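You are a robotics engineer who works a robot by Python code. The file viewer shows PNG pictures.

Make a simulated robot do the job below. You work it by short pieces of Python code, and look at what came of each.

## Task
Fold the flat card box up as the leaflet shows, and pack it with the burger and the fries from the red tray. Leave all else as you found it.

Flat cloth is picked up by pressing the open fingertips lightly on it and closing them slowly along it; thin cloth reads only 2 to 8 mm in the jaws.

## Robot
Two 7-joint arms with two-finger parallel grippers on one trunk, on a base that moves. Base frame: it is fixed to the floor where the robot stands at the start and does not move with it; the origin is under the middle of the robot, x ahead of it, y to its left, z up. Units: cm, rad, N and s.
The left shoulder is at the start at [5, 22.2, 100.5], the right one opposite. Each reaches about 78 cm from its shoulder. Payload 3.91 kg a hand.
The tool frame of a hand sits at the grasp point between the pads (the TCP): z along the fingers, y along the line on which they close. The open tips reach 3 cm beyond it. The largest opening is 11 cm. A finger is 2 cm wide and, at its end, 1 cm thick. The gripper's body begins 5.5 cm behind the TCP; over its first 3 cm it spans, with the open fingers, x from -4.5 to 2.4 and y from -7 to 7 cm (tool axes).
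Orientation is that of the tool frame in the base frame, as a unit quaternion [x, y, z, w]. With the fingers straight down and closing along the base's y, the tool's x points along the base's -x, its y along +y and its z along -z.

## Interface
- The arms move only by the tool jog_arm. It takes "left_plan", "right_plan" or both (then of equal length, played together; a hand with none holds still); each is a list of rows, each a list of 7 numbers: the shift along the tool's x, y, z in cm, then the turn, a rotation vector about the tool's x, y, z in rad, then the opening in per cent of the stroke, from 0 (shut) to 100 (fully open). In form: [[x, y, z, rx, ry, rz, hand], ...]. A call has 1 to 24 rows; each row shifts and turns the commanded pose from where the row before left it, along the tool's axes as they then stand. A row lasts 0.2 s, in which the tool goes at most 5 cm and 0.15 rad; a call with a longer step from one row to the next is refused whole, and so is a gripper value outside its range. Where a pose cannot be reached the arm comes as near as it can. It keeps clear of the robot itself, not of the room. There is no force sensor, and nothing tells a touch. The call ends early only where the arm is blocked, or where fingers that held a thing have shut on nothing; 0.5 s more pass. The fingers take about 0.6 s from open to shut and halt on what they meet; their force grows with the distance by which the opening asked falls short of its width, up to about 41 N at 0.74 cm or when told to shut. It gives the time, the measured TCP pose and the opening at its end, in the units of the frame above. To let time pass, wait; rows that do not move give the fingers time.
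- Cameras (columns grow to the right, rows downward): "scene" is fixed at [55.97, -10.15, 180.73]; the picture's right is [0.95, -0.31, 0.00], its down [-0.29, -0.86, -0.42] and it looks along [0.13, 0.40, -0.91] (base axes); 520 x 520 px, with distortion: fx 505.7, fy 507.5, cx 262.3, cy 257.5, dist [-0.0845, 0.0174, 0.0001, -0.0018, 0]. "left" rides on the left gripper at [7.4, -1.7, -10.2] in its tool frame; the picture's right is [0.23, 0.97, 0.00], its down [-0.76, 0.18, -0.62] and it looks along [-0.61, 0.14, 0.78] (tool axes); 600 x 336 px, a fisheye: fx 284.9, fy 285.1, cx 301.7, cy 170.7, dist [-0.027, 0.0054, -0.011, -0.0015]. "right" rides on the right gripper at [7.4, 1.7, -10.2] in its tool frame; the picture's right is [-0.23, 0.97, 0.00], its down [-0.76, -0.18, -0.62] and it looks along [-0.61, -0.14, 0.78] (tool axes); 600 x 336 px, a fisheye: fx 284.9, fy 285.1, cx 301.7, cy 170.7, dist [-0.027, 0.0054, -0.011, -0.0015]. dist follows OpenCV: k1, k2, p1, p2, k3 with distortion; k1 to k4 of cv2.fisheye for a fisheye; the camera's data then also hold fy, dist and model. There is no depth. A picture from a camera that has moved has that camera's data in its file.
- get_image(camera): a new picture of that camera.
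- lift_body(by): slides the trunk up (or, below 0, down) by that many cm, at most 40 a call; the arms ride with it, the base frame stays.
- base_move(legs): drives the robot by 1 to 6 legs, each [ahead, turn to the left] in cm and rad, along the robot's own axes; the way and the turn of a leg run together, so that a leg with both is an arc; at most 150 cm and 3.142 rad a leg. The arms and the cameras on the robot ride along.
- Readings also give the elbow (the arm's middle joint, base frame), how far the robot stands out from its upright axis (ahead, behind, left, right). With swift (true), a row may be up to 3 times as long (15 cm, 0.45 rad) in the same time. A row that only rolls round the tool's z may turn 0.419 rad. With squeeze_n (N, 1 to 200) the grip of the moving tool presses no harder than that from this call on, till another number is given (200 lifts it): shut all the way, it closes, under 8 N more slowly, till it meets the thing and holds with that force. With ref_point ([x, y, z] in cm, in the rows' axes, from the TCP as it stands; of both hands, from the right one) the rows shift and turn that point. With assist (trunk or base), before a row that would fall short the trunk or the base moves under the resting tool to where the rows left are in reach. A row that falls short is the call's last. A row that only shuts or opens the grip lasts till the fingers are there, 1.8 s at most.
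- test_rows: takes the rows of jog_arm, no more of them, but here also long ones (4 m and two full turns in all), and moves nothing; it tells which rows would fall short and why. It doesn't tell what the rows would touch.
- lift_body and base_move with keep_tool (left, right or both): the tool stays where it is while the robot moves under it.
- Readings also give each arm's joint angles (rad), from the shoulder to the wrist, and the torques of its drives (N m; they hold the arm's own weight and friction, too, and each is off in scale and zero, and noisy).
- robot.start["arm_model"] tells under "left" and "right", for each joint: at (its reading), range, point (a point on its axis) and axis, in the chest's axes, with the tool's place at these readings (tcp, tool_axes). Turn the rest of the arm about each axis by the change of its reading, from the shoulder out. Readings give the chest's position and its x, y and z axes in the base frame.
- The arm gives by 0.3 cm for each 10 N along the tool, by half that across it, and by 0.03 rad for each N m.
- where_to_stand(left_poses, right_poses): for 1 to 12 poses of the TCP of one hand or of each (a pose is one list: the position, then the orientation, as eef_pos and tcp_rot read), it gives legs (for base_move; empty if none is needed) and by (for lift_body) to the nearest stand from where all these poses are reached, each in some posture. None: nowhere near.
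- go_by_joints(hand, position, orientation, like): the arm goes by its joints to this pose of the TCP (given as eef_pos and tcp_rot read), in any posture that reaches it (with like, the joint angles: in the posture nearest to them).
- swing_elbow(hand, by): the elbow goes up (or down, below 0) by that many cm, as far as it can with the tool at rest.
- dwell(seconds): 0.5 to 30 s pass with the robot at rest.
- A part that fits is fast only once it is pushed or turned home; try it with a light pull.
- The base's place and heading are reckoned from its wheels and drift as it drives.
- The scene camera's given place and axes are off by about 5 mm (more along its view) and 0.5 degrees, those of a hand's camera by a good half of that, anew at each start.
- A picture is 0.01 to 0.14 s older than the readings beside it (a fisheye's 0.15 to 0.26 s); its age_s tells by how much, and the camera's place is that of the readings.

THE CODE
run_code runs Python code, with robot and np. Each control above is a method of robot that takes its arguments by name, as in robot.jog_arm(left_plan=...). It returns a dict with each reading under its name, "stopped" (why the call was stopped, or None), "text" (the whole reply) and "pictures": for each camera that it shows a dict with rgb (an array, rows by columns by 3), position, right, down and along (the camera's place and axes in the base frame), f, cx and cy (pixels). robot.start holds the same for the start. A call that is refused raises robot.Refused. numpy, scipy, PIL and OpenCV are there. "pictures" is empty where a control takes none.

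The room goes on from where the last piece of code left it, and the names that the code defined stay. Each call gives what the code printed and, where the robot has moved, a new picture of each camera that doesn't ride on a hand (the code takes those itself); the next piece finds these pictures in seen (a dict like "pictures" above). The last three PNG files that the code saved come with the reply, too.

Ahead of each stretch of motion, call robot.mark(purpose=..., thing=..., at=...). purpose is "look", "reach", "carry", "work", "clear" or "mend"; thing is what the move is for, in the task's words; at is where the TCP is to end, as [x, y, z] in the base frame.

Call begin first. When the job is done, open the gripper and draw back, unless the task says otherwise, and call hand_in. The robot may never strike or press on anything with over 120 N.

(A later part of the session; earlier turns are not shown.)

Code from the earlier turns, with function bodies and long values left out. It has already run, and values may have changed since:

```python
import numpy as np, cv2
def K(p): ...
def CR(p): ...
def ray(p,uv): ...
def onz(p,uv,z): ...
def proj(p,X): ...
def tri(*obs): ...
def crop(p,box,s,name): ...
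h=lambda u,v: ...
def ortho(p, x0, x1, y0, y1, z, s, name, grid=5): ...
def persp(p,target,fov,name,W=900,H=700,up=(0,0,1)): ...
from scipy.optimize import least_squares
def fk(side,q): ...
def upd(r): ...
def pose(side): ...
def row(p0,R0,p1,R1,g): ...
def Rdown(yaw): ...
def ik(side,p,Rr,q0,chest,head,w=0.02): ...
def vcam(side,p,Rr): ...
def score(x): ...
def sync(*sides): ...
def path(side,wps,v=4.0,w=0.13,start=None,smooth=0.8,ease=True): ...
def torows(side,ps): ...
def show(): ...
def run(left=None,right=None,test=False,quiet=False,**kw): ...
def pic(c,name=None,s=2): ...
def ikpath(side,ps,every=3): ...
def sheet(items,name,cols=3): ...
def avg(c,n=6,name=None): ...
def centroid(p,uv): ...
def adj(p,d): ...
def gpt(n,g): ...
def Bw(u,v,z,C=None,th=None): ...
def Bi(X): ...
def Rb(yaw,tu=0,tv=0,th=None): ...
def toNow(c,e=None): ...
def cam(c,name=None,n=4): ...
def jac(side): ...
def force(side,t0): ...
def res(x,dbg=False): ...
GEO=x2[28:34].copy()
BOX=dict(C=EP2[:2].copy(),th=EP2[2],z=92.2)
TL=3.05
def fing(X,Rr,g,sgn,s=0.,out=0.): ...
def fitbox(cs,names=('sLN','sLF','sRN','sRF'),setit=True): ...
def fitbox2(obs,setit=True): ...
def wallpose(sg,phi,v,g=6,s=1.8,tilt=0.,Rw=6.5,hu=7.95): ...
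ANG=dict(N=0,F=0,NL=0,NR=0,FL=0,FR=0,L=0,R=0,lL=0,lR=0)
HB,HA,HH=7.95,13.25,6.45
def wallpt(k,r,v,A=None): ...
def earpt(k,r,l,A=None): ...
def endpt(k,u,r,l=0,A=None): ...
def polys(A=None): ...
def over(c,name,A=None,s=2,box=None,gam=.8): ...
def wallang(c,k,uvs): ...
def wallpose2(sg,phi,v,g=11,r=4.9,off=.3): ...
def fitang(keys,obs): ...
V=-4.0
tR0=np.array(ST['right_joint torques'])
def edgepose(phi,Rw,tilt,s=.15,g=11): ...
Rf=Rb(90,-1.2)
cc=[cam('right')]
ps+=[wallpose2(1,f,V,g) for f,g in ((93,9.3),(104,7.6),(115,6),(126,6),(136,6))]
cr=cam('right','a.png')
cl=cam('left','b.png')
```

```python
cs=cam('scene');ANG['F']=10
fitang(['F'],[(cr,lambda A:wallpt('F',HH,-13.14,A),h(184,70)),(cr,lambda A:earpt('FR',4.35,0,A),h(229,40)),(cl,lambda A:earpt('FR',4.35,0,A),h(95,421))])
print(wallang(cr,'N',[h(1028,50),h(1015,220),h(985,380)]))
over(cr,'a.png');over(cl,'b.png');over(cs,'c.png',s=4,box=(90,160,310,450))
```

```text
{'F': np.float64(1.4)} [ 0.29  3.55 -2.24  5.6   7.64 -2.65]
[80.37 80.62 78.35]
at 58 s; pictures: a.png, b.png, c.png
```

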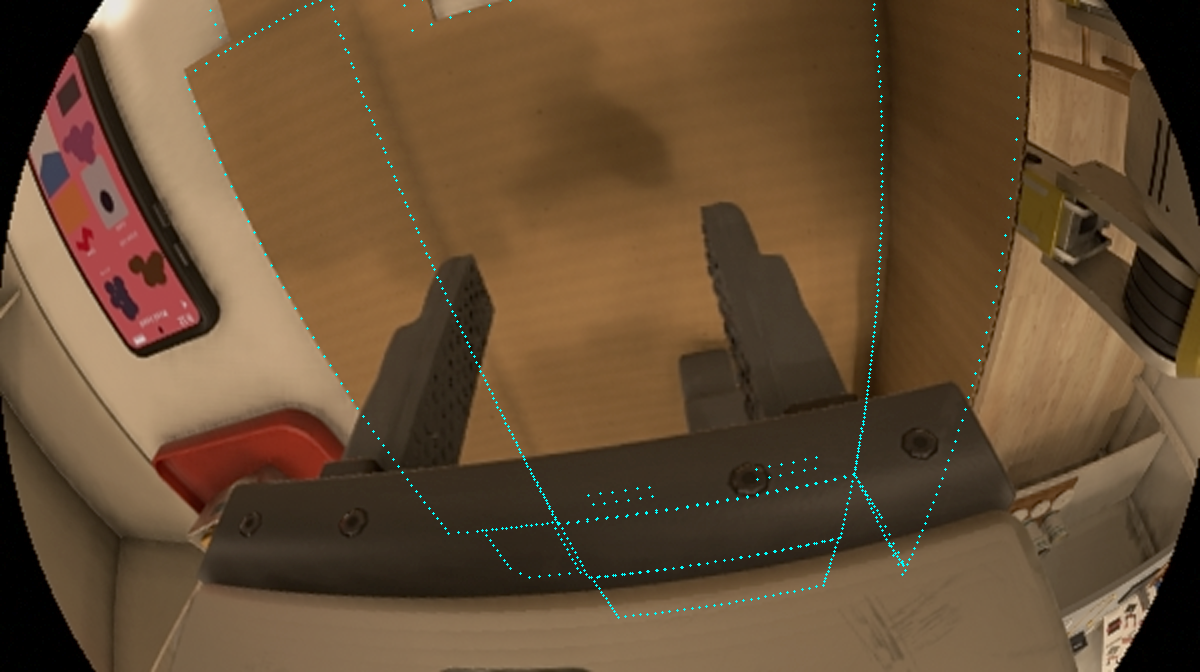

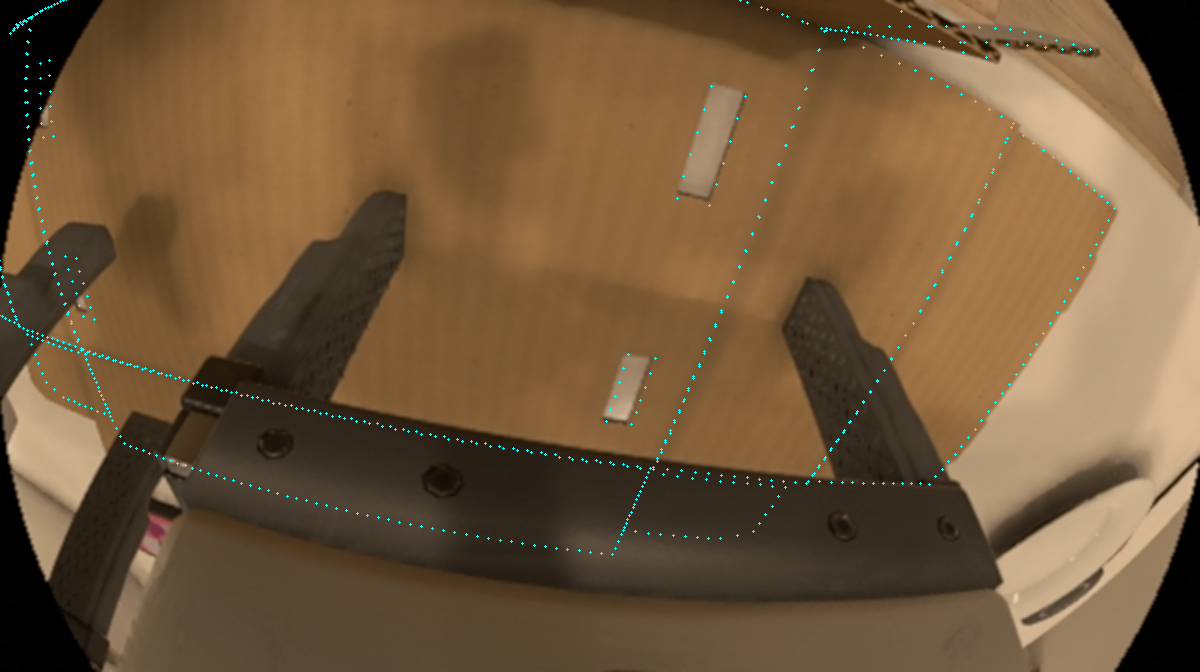

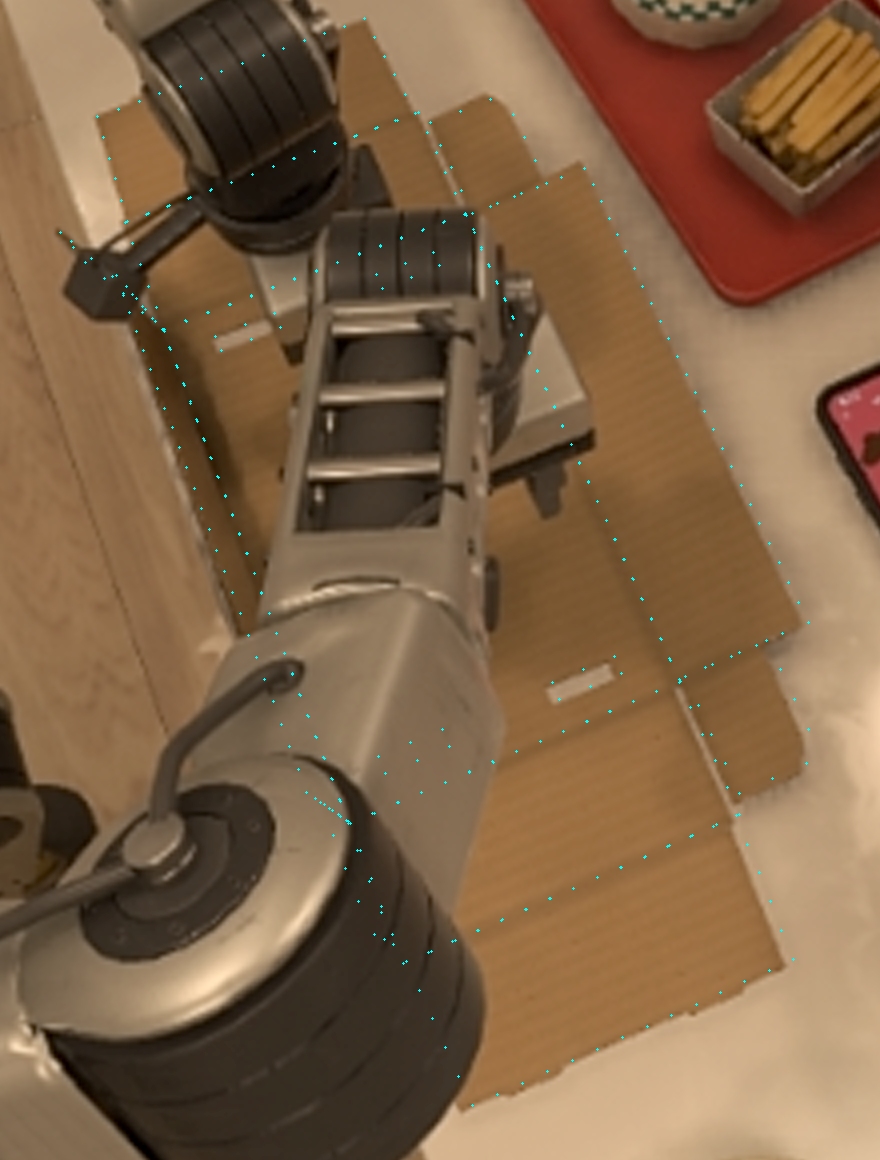

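```python
def slot(n): return lambda A:np.array([*gpt(n,GEO),-.1])
def fit(keys,obs,prior=(1,1,.05)):
    cams=[]
    for c,_,_ in obs:
        if not any(c is d for d in cams): cams.append(c)
    b0=np.array([*BOX['C'],BOX['th']]);nk=len(keys)
    def f(x):
        A=dict(ANG);A.update(zip(keys,x[3:3+nk]));nz=x[3+nk:].reshape(-1,6);cc=[adj(c,d) for c,d in zip(cams,nz)];o=[]
        for c,fn,uv in obs:
            c=cc[[c is d for d in cams].index(True)];X=np.array(fn(A))
            if X.ndim==1: o+=list(proj(c,Bw(*X,x[:2],x[2]))[0]-uv)
            else: # a point on a line
                a,b=Bw(*X[0],x[:2],x[2])-c['position'],Bw(*X[1],x[:2],x[2])-c['position'];n=np.cross(a,b);o.append(c['f']*ray(c,uv)[0]@n/np.linalg.norm(n))
        return np.r_[o,(nz/([.1]*3+[.003]*3)).ravel()*.7,(x[:3]-b0)/prior*.7]
    s=least_squares(f,np.r_[b0,[ANG[k] for k in keys],np.zeros(6*len(cams))],x_scale='jac',loss='soft_l1')
    sd=np.sqrt(np.diag(np.linalg.pinv(s.jac.T@s.jac)))
    BOX.update(C=s.x[:2],th=s.x[2]);ANG.update(zip(keys,map(float,s.x[3:3+nk])))
    print('box',s.x[:2],round(s.x[2],4),{k:(round(ANG[k],1),round(float(d),1)) for k,d in zip(keys,sd[3:])},'res',s.fun[:-3-6*len(cams)].round(1))
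sc=lambda u,v,box=(90,160),s=4:((u+.5)/s-.5+box[0],(v+.5)/s-.5+box[1])
ANG['F']=8
fit(['F','N'],[(cr,lambda A:wallpt('F',HH,-13.14,A),h(184,70)),(cr,lambda A:earpt('FR',4.35,0,A),h(229,40)),(cl,lambda A:earpt('FR',4.35,0,A),h(95,421)),
(cl,slot('sLN'),centroid(cl,h(711,141))),(cl,slot('sLF'),centroid(cl,h(626,388))),(cl,slot('sRF'),h(74,281)),(cl,lambda A:endpt('L',-7.38,6.6,6.63,A),h(1117,211)),
(cr,lambda A:(5.7,-10.97,0),h(434,23)),(cr,lambda A:[wallpt('N',HH,-9,A),wallpt('N',HH,9,A)],h(1028,50)),(cr,lambda A:[wallpt('N',HH,-9,A),wallpt('N',HH,9,A)],h(1015,220)),
(cr,lambda A:[wallpt('F',HH,-9,A),wallpt('F',HH,9,A)],h(357,409)),
(cs,slot('sRF'),centroid(cs,sc(581,684))),(cs,lambda A:endpt('R',7.38,6.6,6.63,A),sc(785,966)),(cs,lambda A:wallpt('F',HH,-13.14,A),sc(802,626)),(cs,lambda A:wallpt('F',HH,13.14,A),sc(580,161))])
```

```text
box [54.33 28.78] 0.1033 {'F': (10.3, 1.5), 'N': (86.5, 1.8)} res [-0.4  0.2  0.7  0.7  0.4 -0.6  0.   0.4  0.4  0.3 -0.4 -0.2 -0.4 -0.8
 -0.2 -1.3  0.1 -0.2 -0.5  0.2 -0.1 -0.5  0.4 -0.2 -0.6  0.3  0.4]
at 58 s; pictures: none, as the robot has not moved
```

```python
robot.mark(purpose='mend',thing='far long wall of the card box',at=fing(Bw(14.1,V,0),Rf,8,-1)[0].tolist())
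Rf=Rb(90,-2)
ps=path('right',[fing(Bw(14.6,V,3.2),Rf,8,-1),fing(Bw(15.3,V,2.2),Rf,8,-1),fing(Bw(15.2,V,.0),Rf,8,-1)],v=2.5,smooth=.4)
run(right=ps,quiet=True);c1=cam('right')
robot.mark(purpose='work',thing='far long wall of the card box',at=wallpose2(1,150,V,8)[0].tolist())
ps=[edgepose(f,r_,2,s=1.05,g=8) for f,r_ in ((10,6.6),(10.5,6.2),(14,6.2),(21,6.2),(30,6.2),(40,6.2),(51,6.2),(62,6.15),(73,6.1),(84,6.0))]+[wallpose2(1,f,V,8) for f in (98,112,125,135)]
run(right=ps);print(force('right',tR0))
cr=cam('right','a.png');cl=cam('left','b.png')
```

```text
left [53.16 38.44 95.15] err [ 0.15 -0.2   0.65] rot err [0.0, -0.008, 0.008] gap 10.97 q [ 1.73  0.48 -2.07  1.85  1.59 -1.13  1.33] tau [ 4.24 -0.62  1.21 -0.04  0.09  0.42  0.22]
right [55.35 24.87 98.8 ] err [-0.09  0.   -0.06] rot err [-0.001, -0.004, -0.001] gap 8.03 q [ 1.94  0.23 -2.19  1.73  1.9  -1.02 -0.3 ] tau [11.86  0.36  3.34 -0.54  0.31 -0.27  0.08]
t 62.9 chest [13.61, 24.95, 122.95] base [13.56, 25.33, 0.095]
[-1.63  0.98 -4.74]
at 63 s; pictures: scene, a.png, b.png
```

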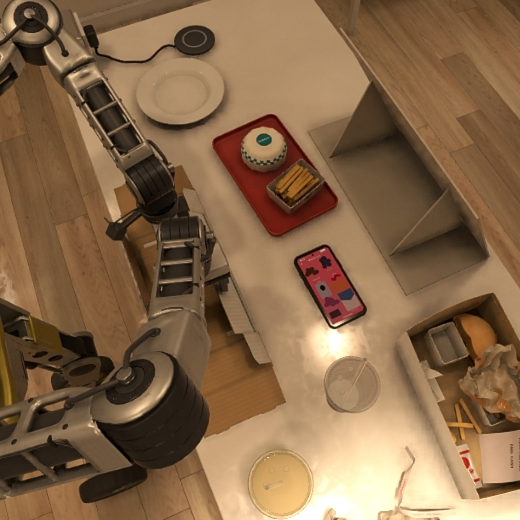

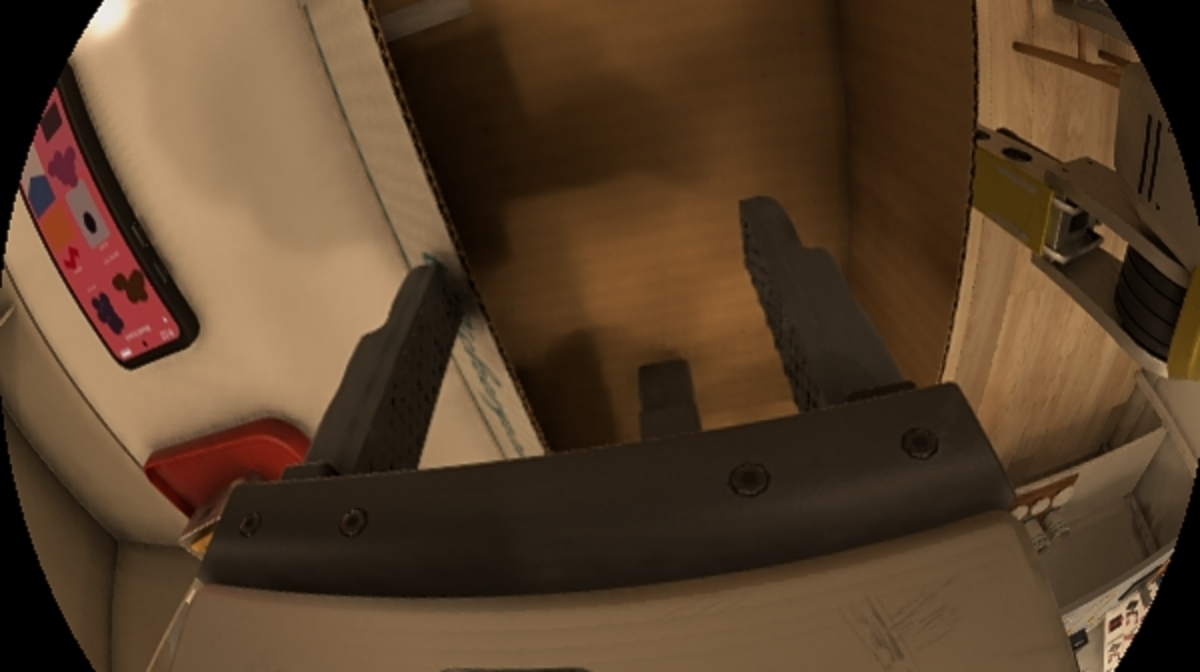

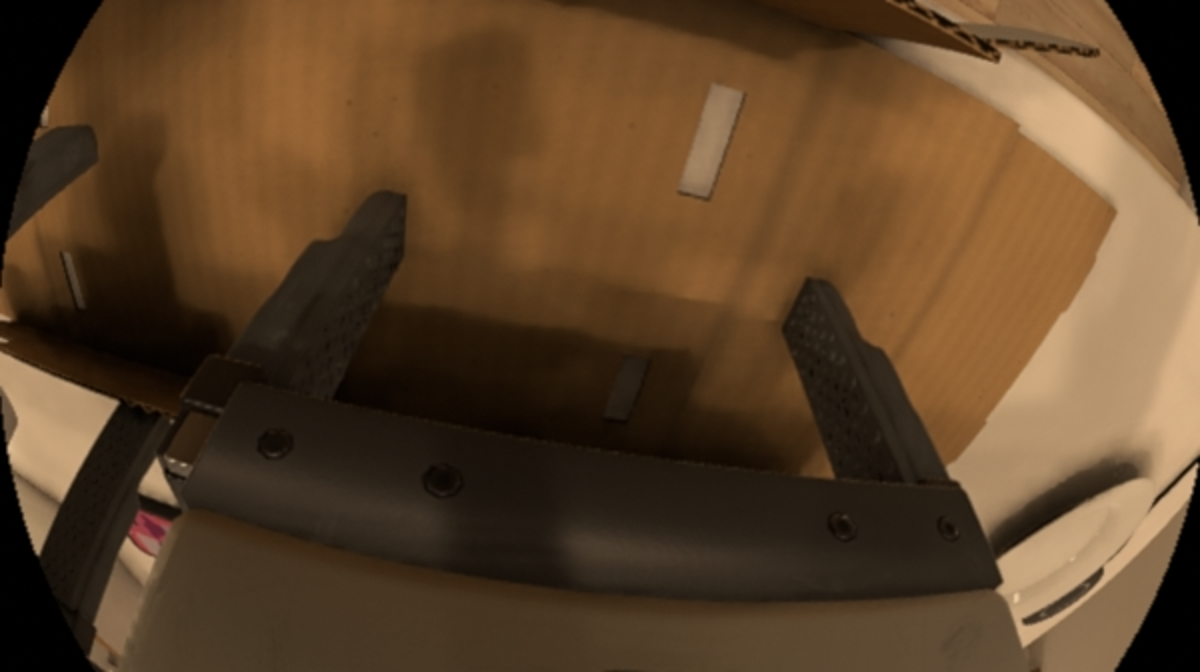

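```python
run(right=[wallpose2(1,f,V,8) for f in (144,152,158)]);print(force('right',tR0))
c1=cam('right');c2=cam('scene');ANG['F']=150;print(wallang(c1,'F',[proj(c1,Bw(*wallpt('F',HH,-8)))[0]]))
over(c1,'c.png')
ps=[wallpose2(1,f,V,8) for f in (150,138,124,110,95)]+[wallpose(1,f,V,8,s=1.3,Rw=6.7) for f in (80,66)]
run(right=ps)
cr=cam('right','a.png');cl=cam('left','b.png')
```

```text
left [53.16 38.44 95.15] err [ 0.15 -0.2   0.65] rot err [0.0, -0.008, 0.008] gap 10.97 q [ 1.73  0.48 -2.07  1.85  1.59 -1.13  1.33] tau [ 4.34 -1.07  1.2   0.19  0.19  0.36  0.24]
right [54.56 24.71 97.83] err [ 0.29 -0.04  0.54] rot err [0.019, -0.003, 0.004] gap 8.06 q [ 1.94  0.22 -2.22  1.77  1.85 -0.97 -0.23] tau [ 7.92 -1.95  2.17  1.55  0.73  0.01  0.09]
t 63.9 chest [13.74, 25.06, 123.11] base [13.56, 25.33, 0.095]
[ -5.22   3.99 -14.02]
[149.99]
left [53.16 38.44 95.15] err [ 0.15 -0.2   0.65] rot err [0.001, -0.01, 0.004] gap 10.97 q [ 1.73  0.48 -2.07  1.85  1.59 -1.13  1.33] tau [ 4.07 -1.34  1.23 -0.27  0.06  0.4   0.23]
right [61.55 25.37 99.88] err [ 0.09 -0.12 -0.12] rot err [-0.007, -0.002, 0.001] gap 8.0 q [ 1.87  0.19 -2.15  1.44  1.98 -1.12 -0.52] tau [14.74  0.23  3.81 -1.46 -0.04  0.04  0.07]
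t 66.4 chest [13.76, 25.06, 123.08] base [13.56, 25.33, 0.095]
at 66 s; pictures: scene, c.png, a.png, b.png
```

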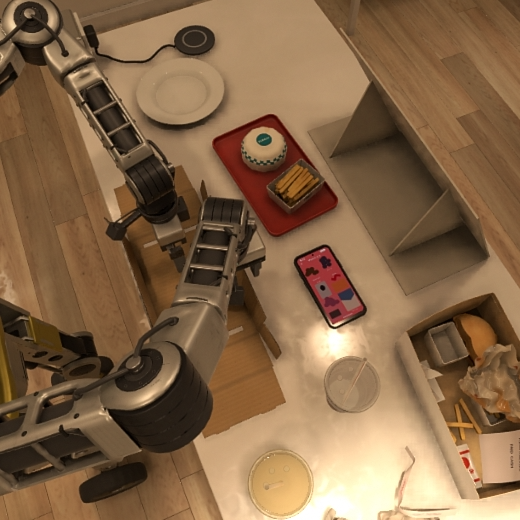

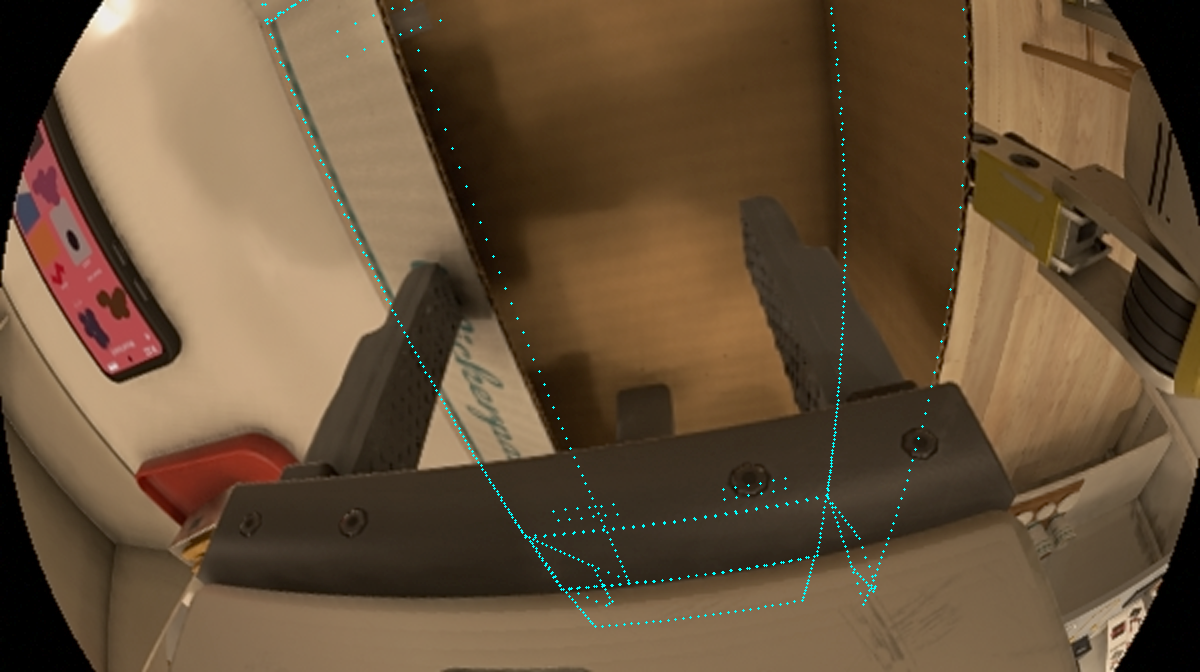

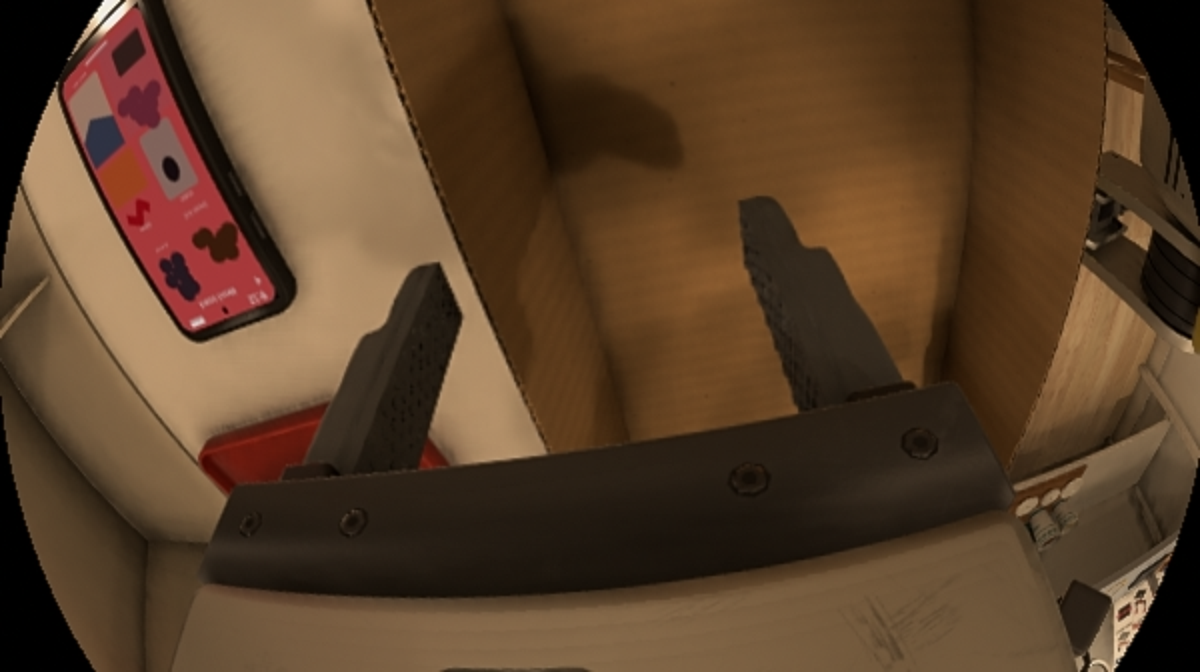

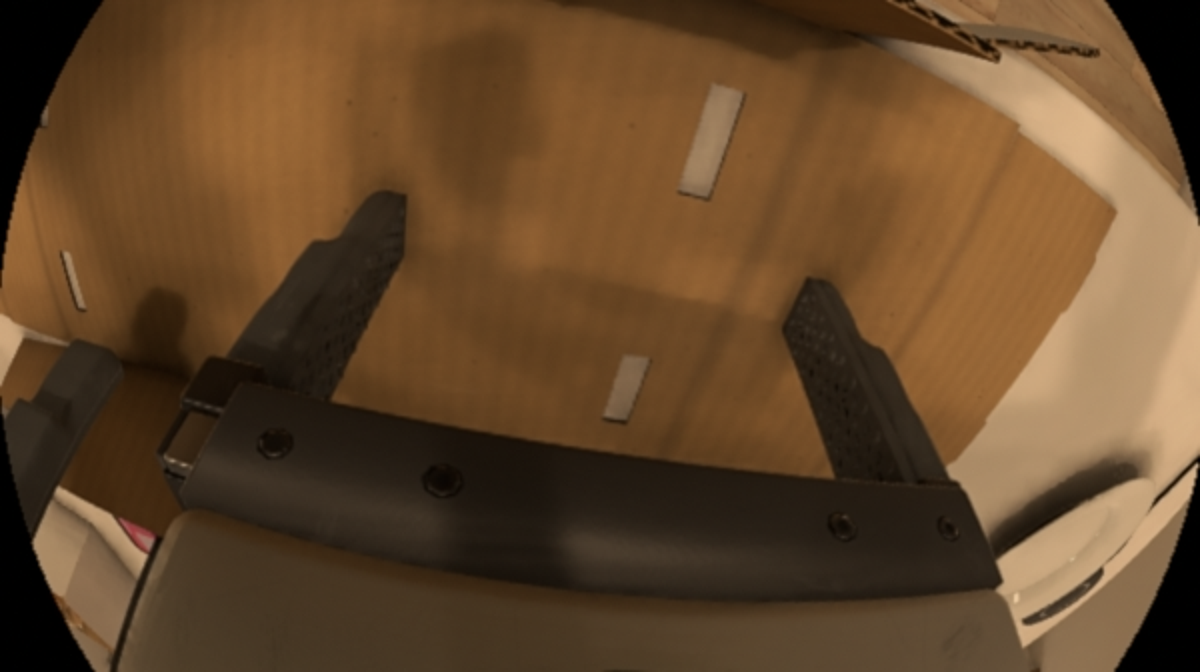

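```python
cs=cam('scene')
print('max',wallang(c1,'F',[h(384,10),h(460,230),h(555,445)]))
ANG['F']=80;a=wallang(cr,'F',[h(372,10),h(452,230),h(545,445)]);print(a);ANG['F']=a.mean()
ANG.update(FR=-12,FL=-12,NR=-24)
over(cs,'a.png',s=4,box=(90,160,310,450));sheet([(cs,(230,290,310,380),7),(c2,(230,290,310,380),7),(cs,(160,150,240,240),7),(c2,(160,150,240,240),7)],'b.png',2);over(cl,'c.png')
```

```text
max [145.37 144.2  145.19]
[72.98 72.67 72.76]
at 66 s; pictures: a.png, b.png, c.png
```

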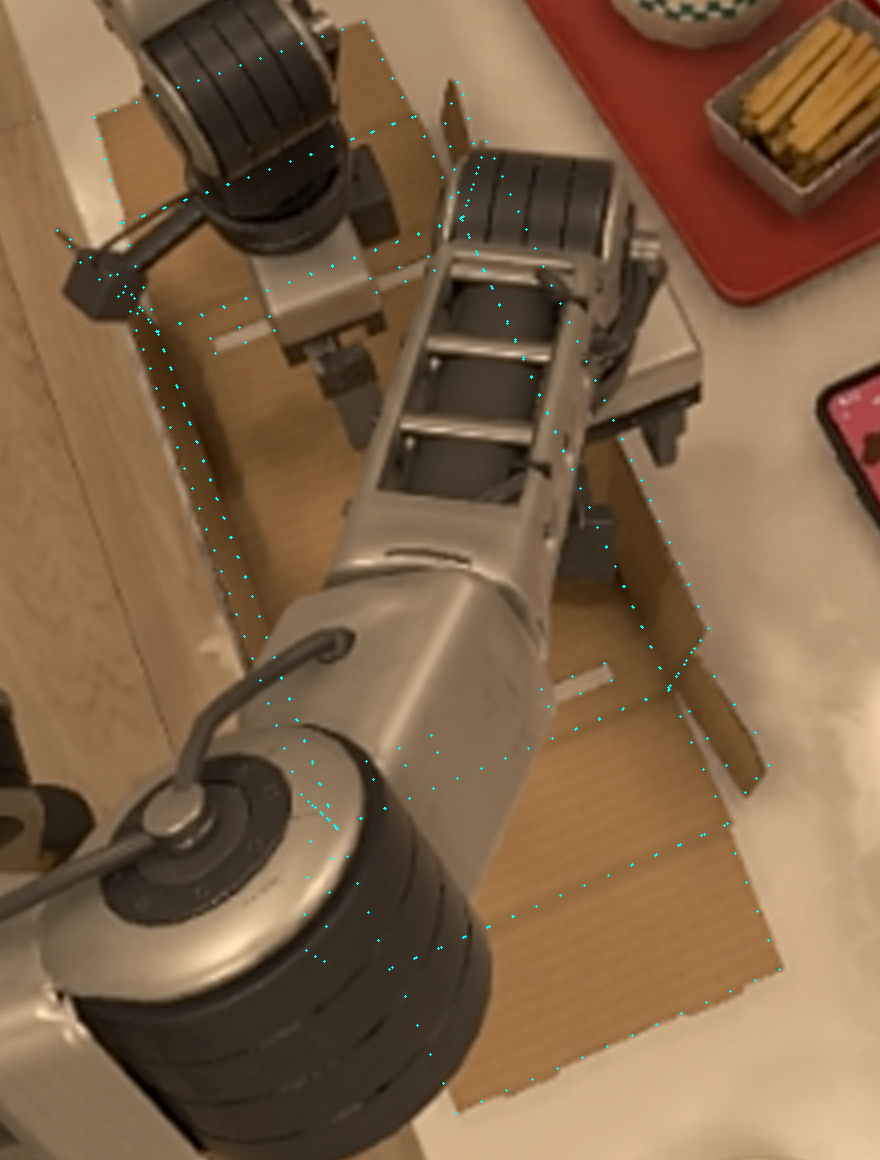

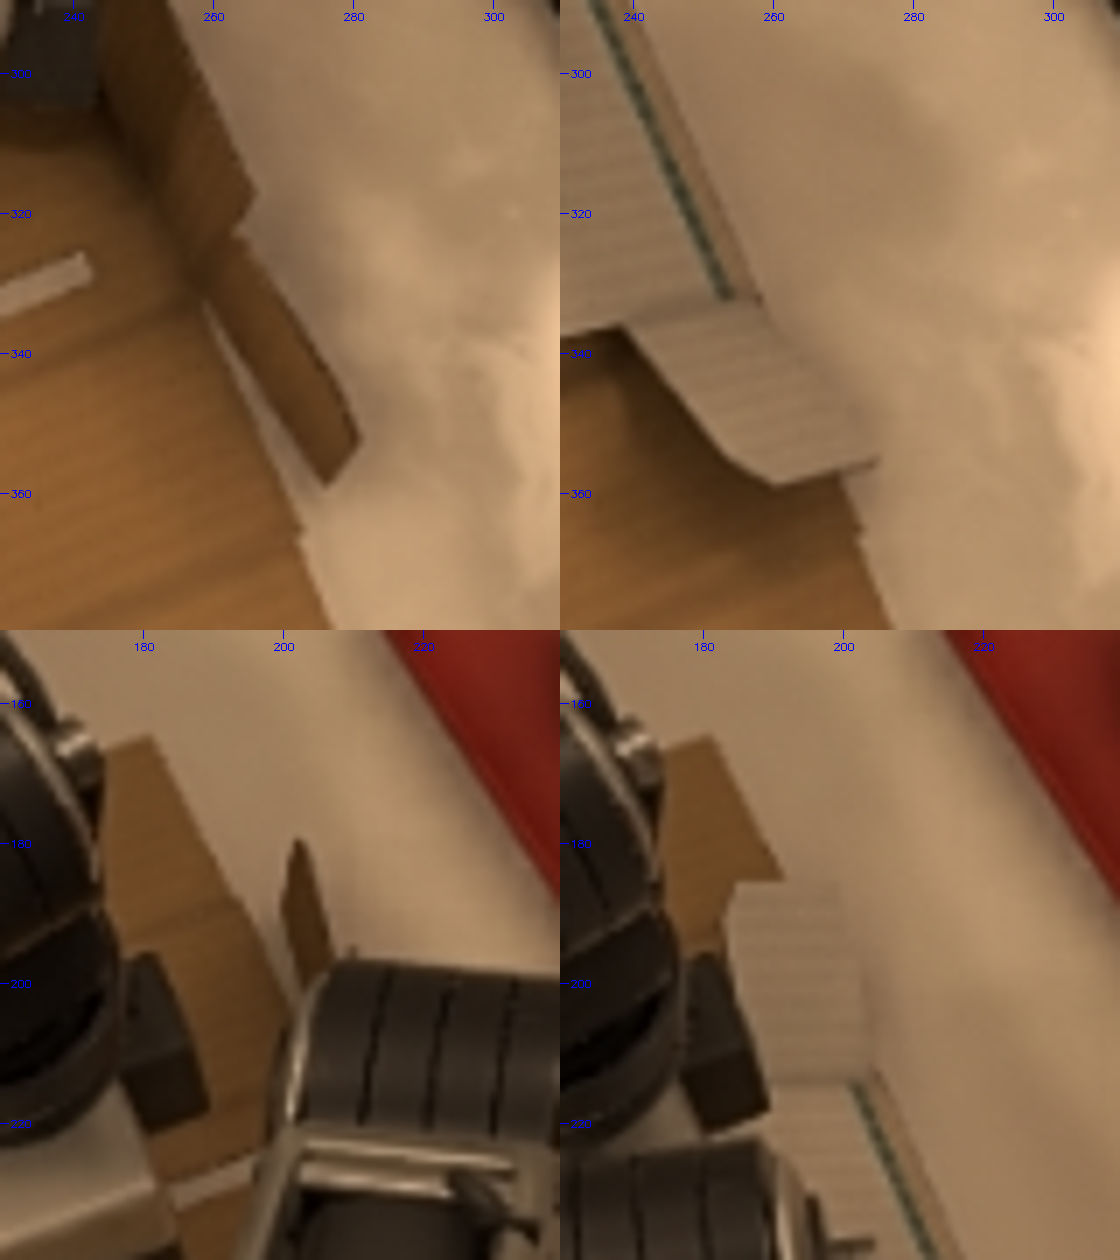

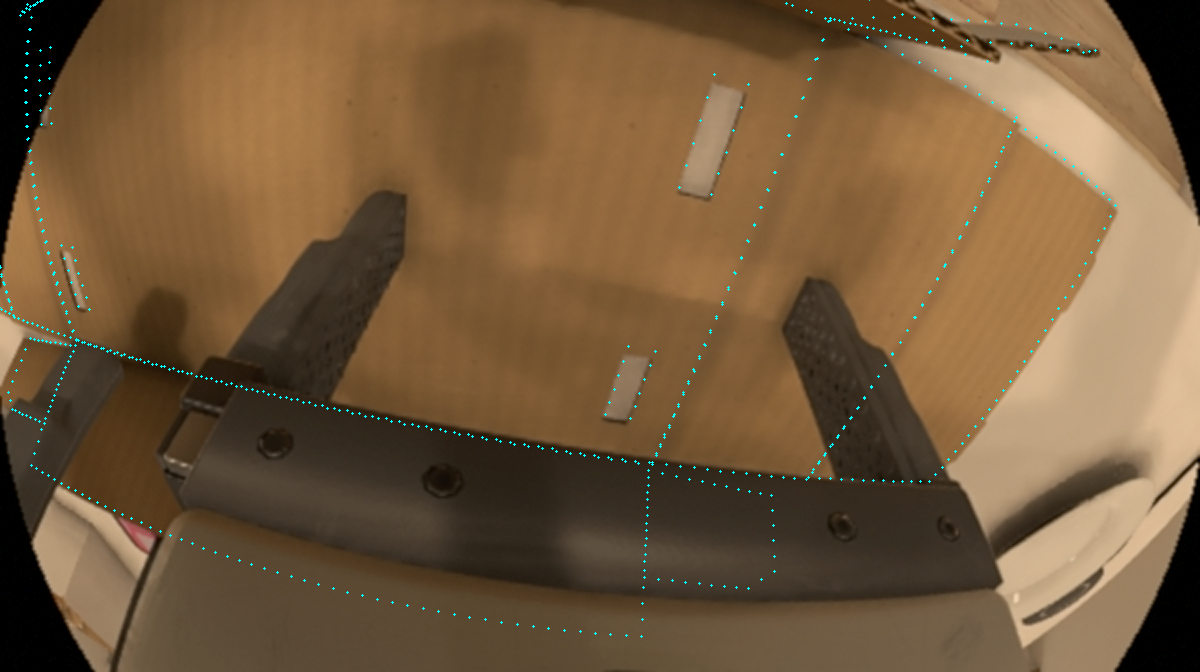

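```python
def post(u,v,z,Rr,g=0.): return (Bw(u,v,z)-Rr.apply([0,0,TL]),Rr,g/11*100)
def earpose(k,e,yaw,l=4.0,z=2.3,wall=None,extra=0.):
    A=dict(ANG);A[k]=e
    if wall: A[k[0]]=wall
    o=earpt(k,0,0,A);dr=earpt(k,1,0,A)-o;dl=earpt(k,0,1,A)-o
    B=dict(A);B[k]=e-90;n=earpt(k,0,1,B)-o   # the ear's outer normal
    M=Rdown(yaw);vs=[M.apply([a,b*w,0])+[0,0,zz] for a in (1,-1) for b in (1,-1) for zz,w in ((z,.9),(4.6,1.1))]
    X=o+dl*l+dr*3;nh=n*[1,1,0];t=(.15+extra-min(n@(X*[1,1,0]+v-o) for v in vs))/(n@nh)
    c=X+nh*t;return post(c[0],c[1],z,Rb(yaw))
OBST={'clear':((72.6,-.4),4.5,106),'cstraw':((73.5,1),1.2,116),'yellow':((59.4,-9.3),4.8,104),'ystraw':((58,-9.2),1.8,114)}
def handpts(side,p,Rr):
    cy=1.7 if side=='right' else -1.7
    pts=[(x,y,z) for x in (-4.5,-1,2.4) for y in np.linspace(-7,7,5) for z in (-5.5,-8.5,-11)]+[(7.4+a,cy+b,-11+c) for a in (-2.2,2.6) for b in (-2.4,2.4) for c in (-2.5,2)]+[(5.5*np.cos(a),5.5*np.sin(a),z) for a in np.arange(0,6.28,.8) for z in (-14,-19)]+[(-7,b,-10) for b in (-2.5,2.5)]
    return p+Rr.apply(pts)
def clear(side,ps):
    Q=np.concatenate([handpts(side,p,Rr) for p,Rr,g in ps])
    print({k:round(float(np.hypot(np.maximum(np.linalg.norm(Q[:,:2]-c,axis=1)-r,0),np.maximum(Q[:,2]-zt,0)).min()),1) for k,(c,r,zt) in OBST.items()})
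ANG.update(FR=-11,FL=-11,N=85)
e0=earpose('FR',-11,60,extra=.9);b0=Bi(e0[0]);print(b0)
ps=path('right',[post(7.6,-6,7.8,Rb(86),6.5),post(b0[0],-14.5,7.6,Rb(66),0),post(b0[0]+.2,b0[1],5.5,Rb(60),0),e0],v=3,smooth=.5)
ps2=[earpose('FR',e,60,wall=w) for e,w in ((0,74),(18,76),(38,77),(58,77),(78,76),(98,74),(118,73),(134,72),(148,71),(157,70))]
print([Bi(p[0]).round(1).tolist() for p in ps2]);clear('right',ps+ps2);run(right=ps+ps2,test=True)
robot.mark(purpose='reach',thing='far right ear of the card box',at=e0[0].tolist())
run(right=ps,quiet=True);c0=cam('right','c.png')
robot.mark(purpose='work',thing='far right ear of the card box',at=ps2[-1][0].tolist())
run(right=ps2)
cr=cam('right','a.png');cl=cam('left','b.png')
```

```text
[ 12.7  -16.43   5.35]
[[10.9, -17.1, 5.3], [9.2, -17.5, 5.3], [7.5, -17.3, 5.3], [6.2, -16.7, 5.3], [5.2, -15.6, 5.3], [4.8, -14.0, 5.3], [4.8, -12.5, 5.3], [5.0, -11.6, 5.3], [5.4, -10.7, 5.3], [5.8, -10.2, 5.3]]
{'clear': 3.4, 'cstraw': 5.7, 'yellow': 7.9, 'ystraw': 10.5}
TEST 19 every row is in reach
left [53.16 38.44 95.15] err [ 0.15 -0.2   0.65] rot err [0.001, -0.01, 0.004] gap 10.97 q [ 1.73  0.48 -2.07  1.85  1.59 -1.13  1.33] tau [ 4.29 -0.73  1.2   0.08  0.08  0.4   0.2 ]
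right [61.27 19.17 97.36] err [ 0.07 -0.05 -0.19] rot err [-0.003, 0.001, 0.003] gap 0.0 q [ 1.81  0.4  -2.12  1.58  1.81 -1.12  0.01] tau [13.47 -0.84  4.25 -0.88  0.04  0.05  0.01]
t 70.9 chest [13.65, 24.99, 122.88] base [13.56, 25.33, 0.095]
at 71 s; pictures: scene, c.png, a.png, b.png
```

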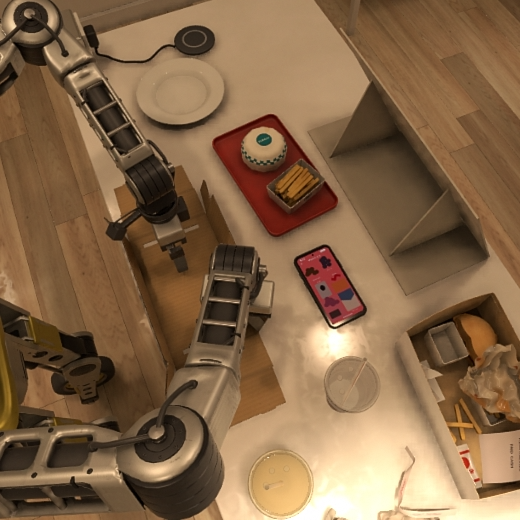

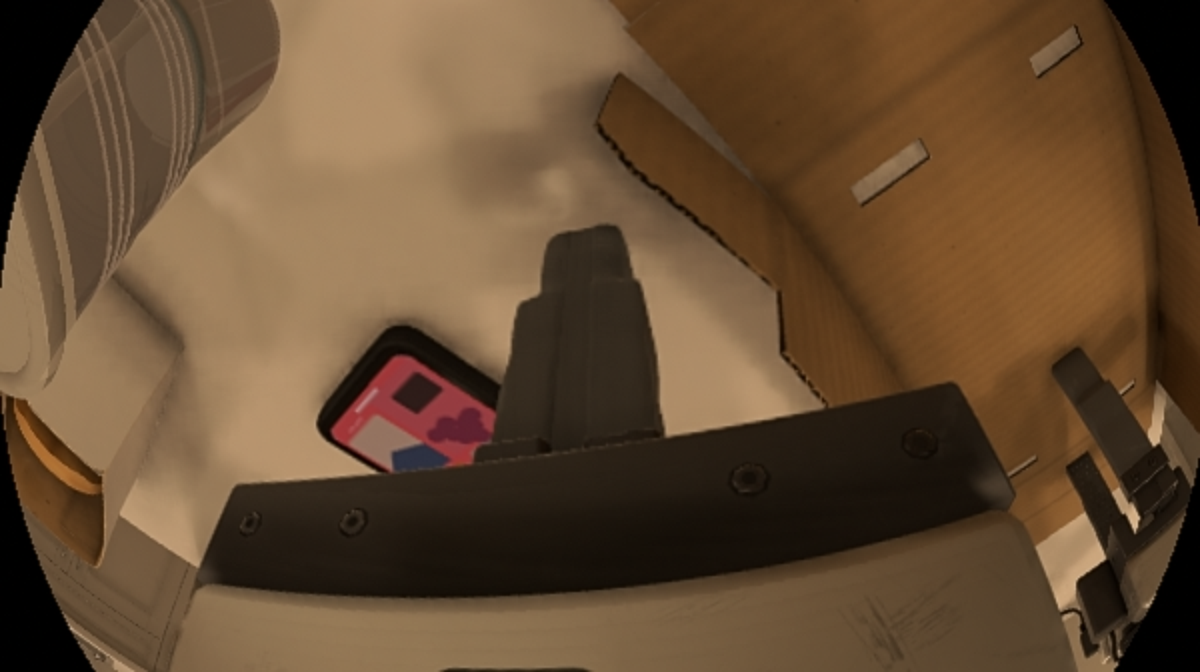

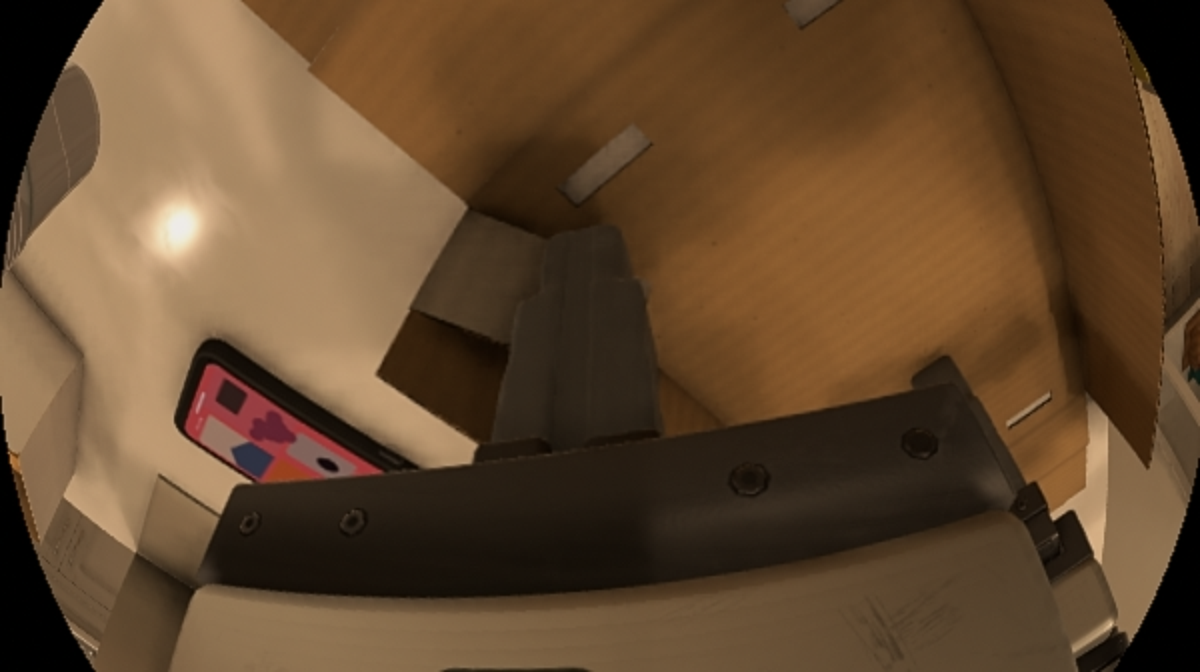

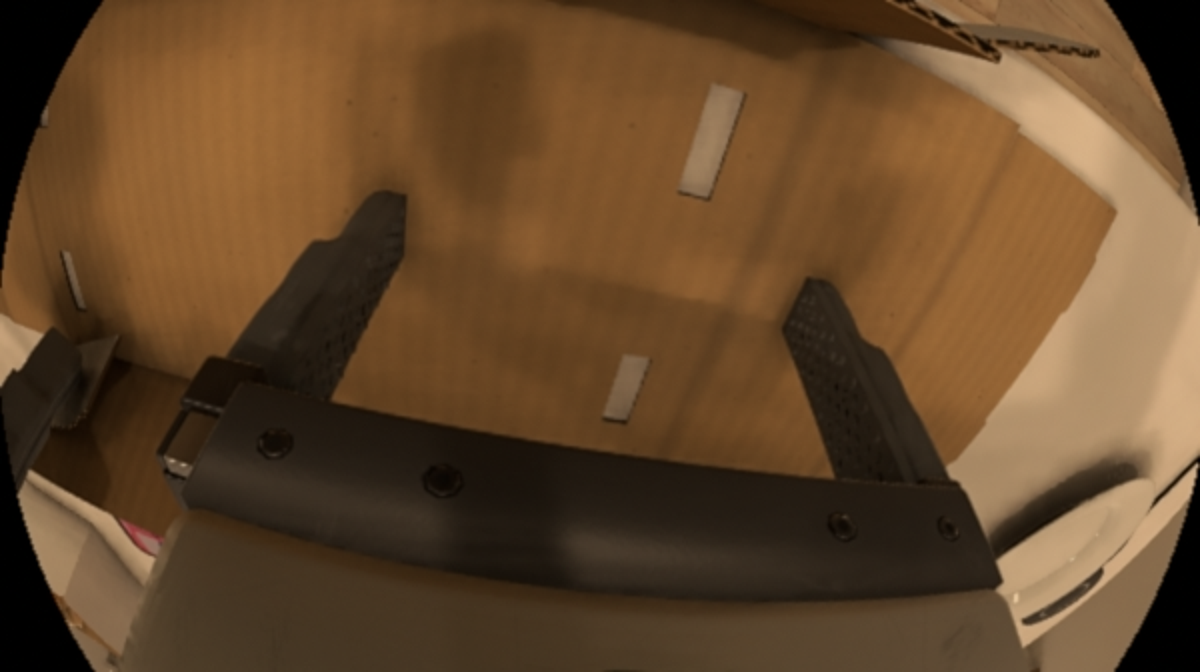

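```python
ANG['FR']=150
fitang(['F','FR'],[(cr,lambda A:wallpt('F',HH,-13.14,A),h(376,375)),(cl,lambda A:earpt('FR',.3,5.85,A),h(119,336)),(cr,lambda A:earpt('FR',4.35,0,A),h(410,309))])
ANG['F']=73
ps=[earpose('FR',e,60) for e in (145,128,110,92)]+[post(3.8,-16.6,2.8,Rb(63)),post(1,-17.5,4.2,Rb(69)),post(-1.5,-17.8,5.2,Rb(74))]
robot.mark(purpose='reach',thing='near right ear of the card box',at=earpose('NR',-24,90,extra=1)[0].tolist())
run(right=ps)
cr=cam('right','a.png');cl=cam('left','b.png')
```

```text
{'F': np.float64(67.2), 'FR': np.float64(153.2)} [-0.21  0.38 -0.87  1.18  1.82 -0.14]
left [53.16 38.44 95.15] err [ 0.15 -0.2   0.65] rot err [0.001, -0.01, 0.004] gap 10.97 q [ 1.73  0.48 -2.07  1.85  1.59 -1.13  1.33] tau [ 4.5  -1.17  1.17 -0.01  0.03  0.29  0.24]
right [ 54.69  10.77 100.25] err [ 0.01 -0.15 -0.2 ] rot err [-0.004, 0.005, -0.005] gap 0.0 q [ 1.97  0.74 -2.19  2.    1.71 -1.15 -0.17] tau [10.66 -2.61  4.1  -0.73  0.08 -0.12  0.01]
t 72.8 chest [13.66, 24.99, 122.84] base [13.56, 25.33, 0.095]
at 73 s; pictures: scene, a.png, b.png
```

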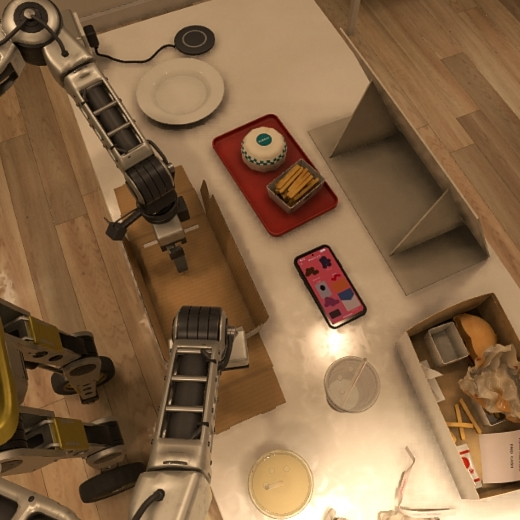

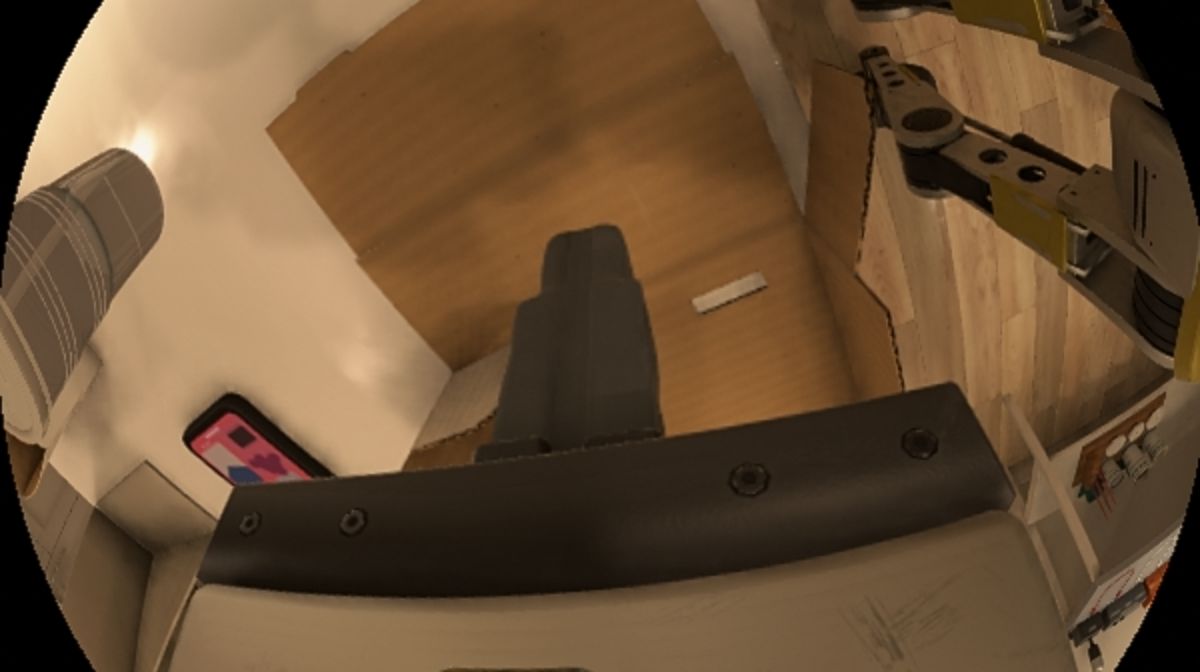

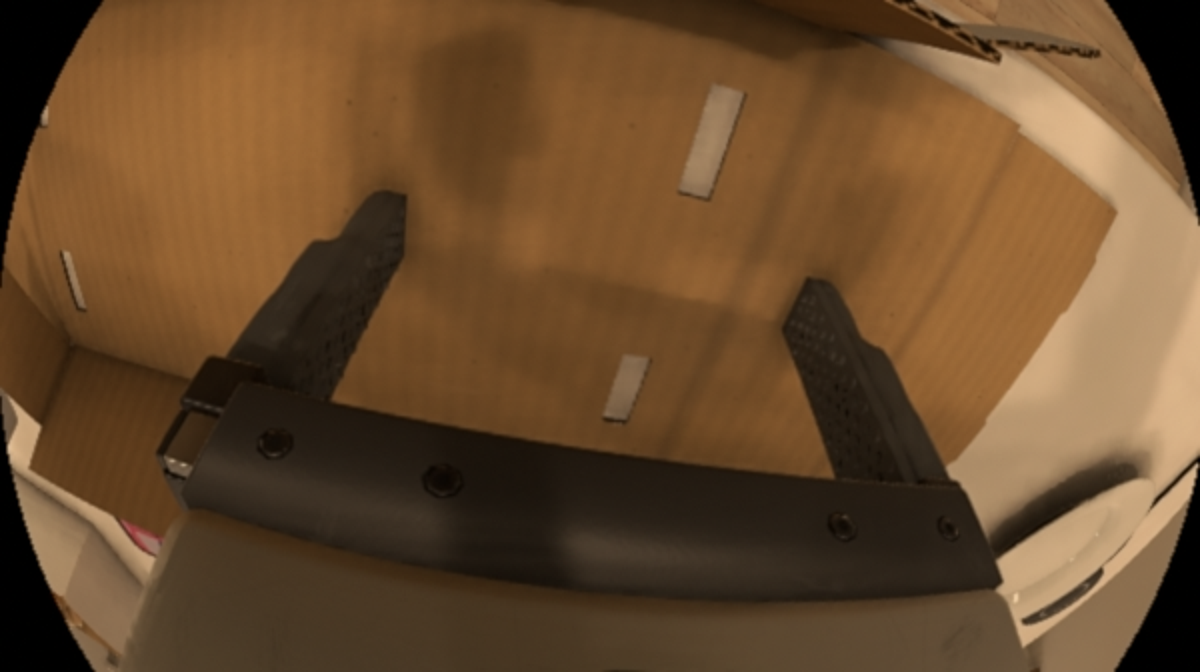

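```python
ANG.update(FR=85,F=68,NR=-24)
fit(['F','N','FR','NR'],[(cl,slot('sLN'),centroid(cl,h(711,141))),(cl,slot('sLF'),centroid(cl,h(626,388))),(cl,slot('sRF'),h(74,281)),(cl,lambda A:endpt('L',-7.38,6.6,6.63,A),h(1117,211)),
(cl,lambda A:wallpt('F',HH,-13.14,A),h(29,468)),(cl,lambda A:earpt('FR',4.35,0,A),h(42,424)),(cl,lambda A:[earpt('FR',.3,1,A),earpt('FR',.3,5,A)],h(25,295)),(cl,lambda A:[earpt('FR',4.35,1,A),earpt('FR',4.35,4,A)],h(8,392)),
(cr,slot('sRN'),centroid(cr,h(729,292))),(cr,lambda A:endpt('R',7.38,6.6,6.63,A),h(264,130)),(cr,lambda A:earpt('FR',4.35,0,A),h(414,451)),(cr,lambda A:[earpt('FR',4.35,1,A),earpt('FR',4.35,4,A)],h(470,430)),(cr,lambda A:[earpt('FR',.3,1,A),earpt('FR',.3,5,A)],h(508,345)),
(cr,lambda A:wallpt('N',HH,-13.14,A),h(888,312)),(cr,lambda A:earpt('NR',4.35,0,A),h(856,272)),(cr,lambda A:earpt('NR',.3,5.85,A),h(814,60))])
over(cr,'a.png')
print(earpt('NR',.3,5.85),earpt('FR',4.35,4.5),earpt('FR',3.6,5.85))
```

```text
box [54.53 28.72] 0.1074 {'F': (73.4, 1.1), 'N': (83.3, 1.0), 'FR': (75.9, 1.4), 'NR': (-24.7, 1.2)} res [-0.4  0.   0.3  1.   0.1 -0.6 -0.3 -1.1  0.1 -0.3  0.2  0.7 -0.9  0.5
  0.2 -0.7  0.  -1.1 -0.1  1.3  0.5 -0.4  0.  -1.  -0.2  0.9 -0.   1.7]
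[-10.41 -18.45  -0.06] [  5.01 -14.24   5.34] [  3.54 -14.57   5.  ]
at 73 s; pictures: a.png
```

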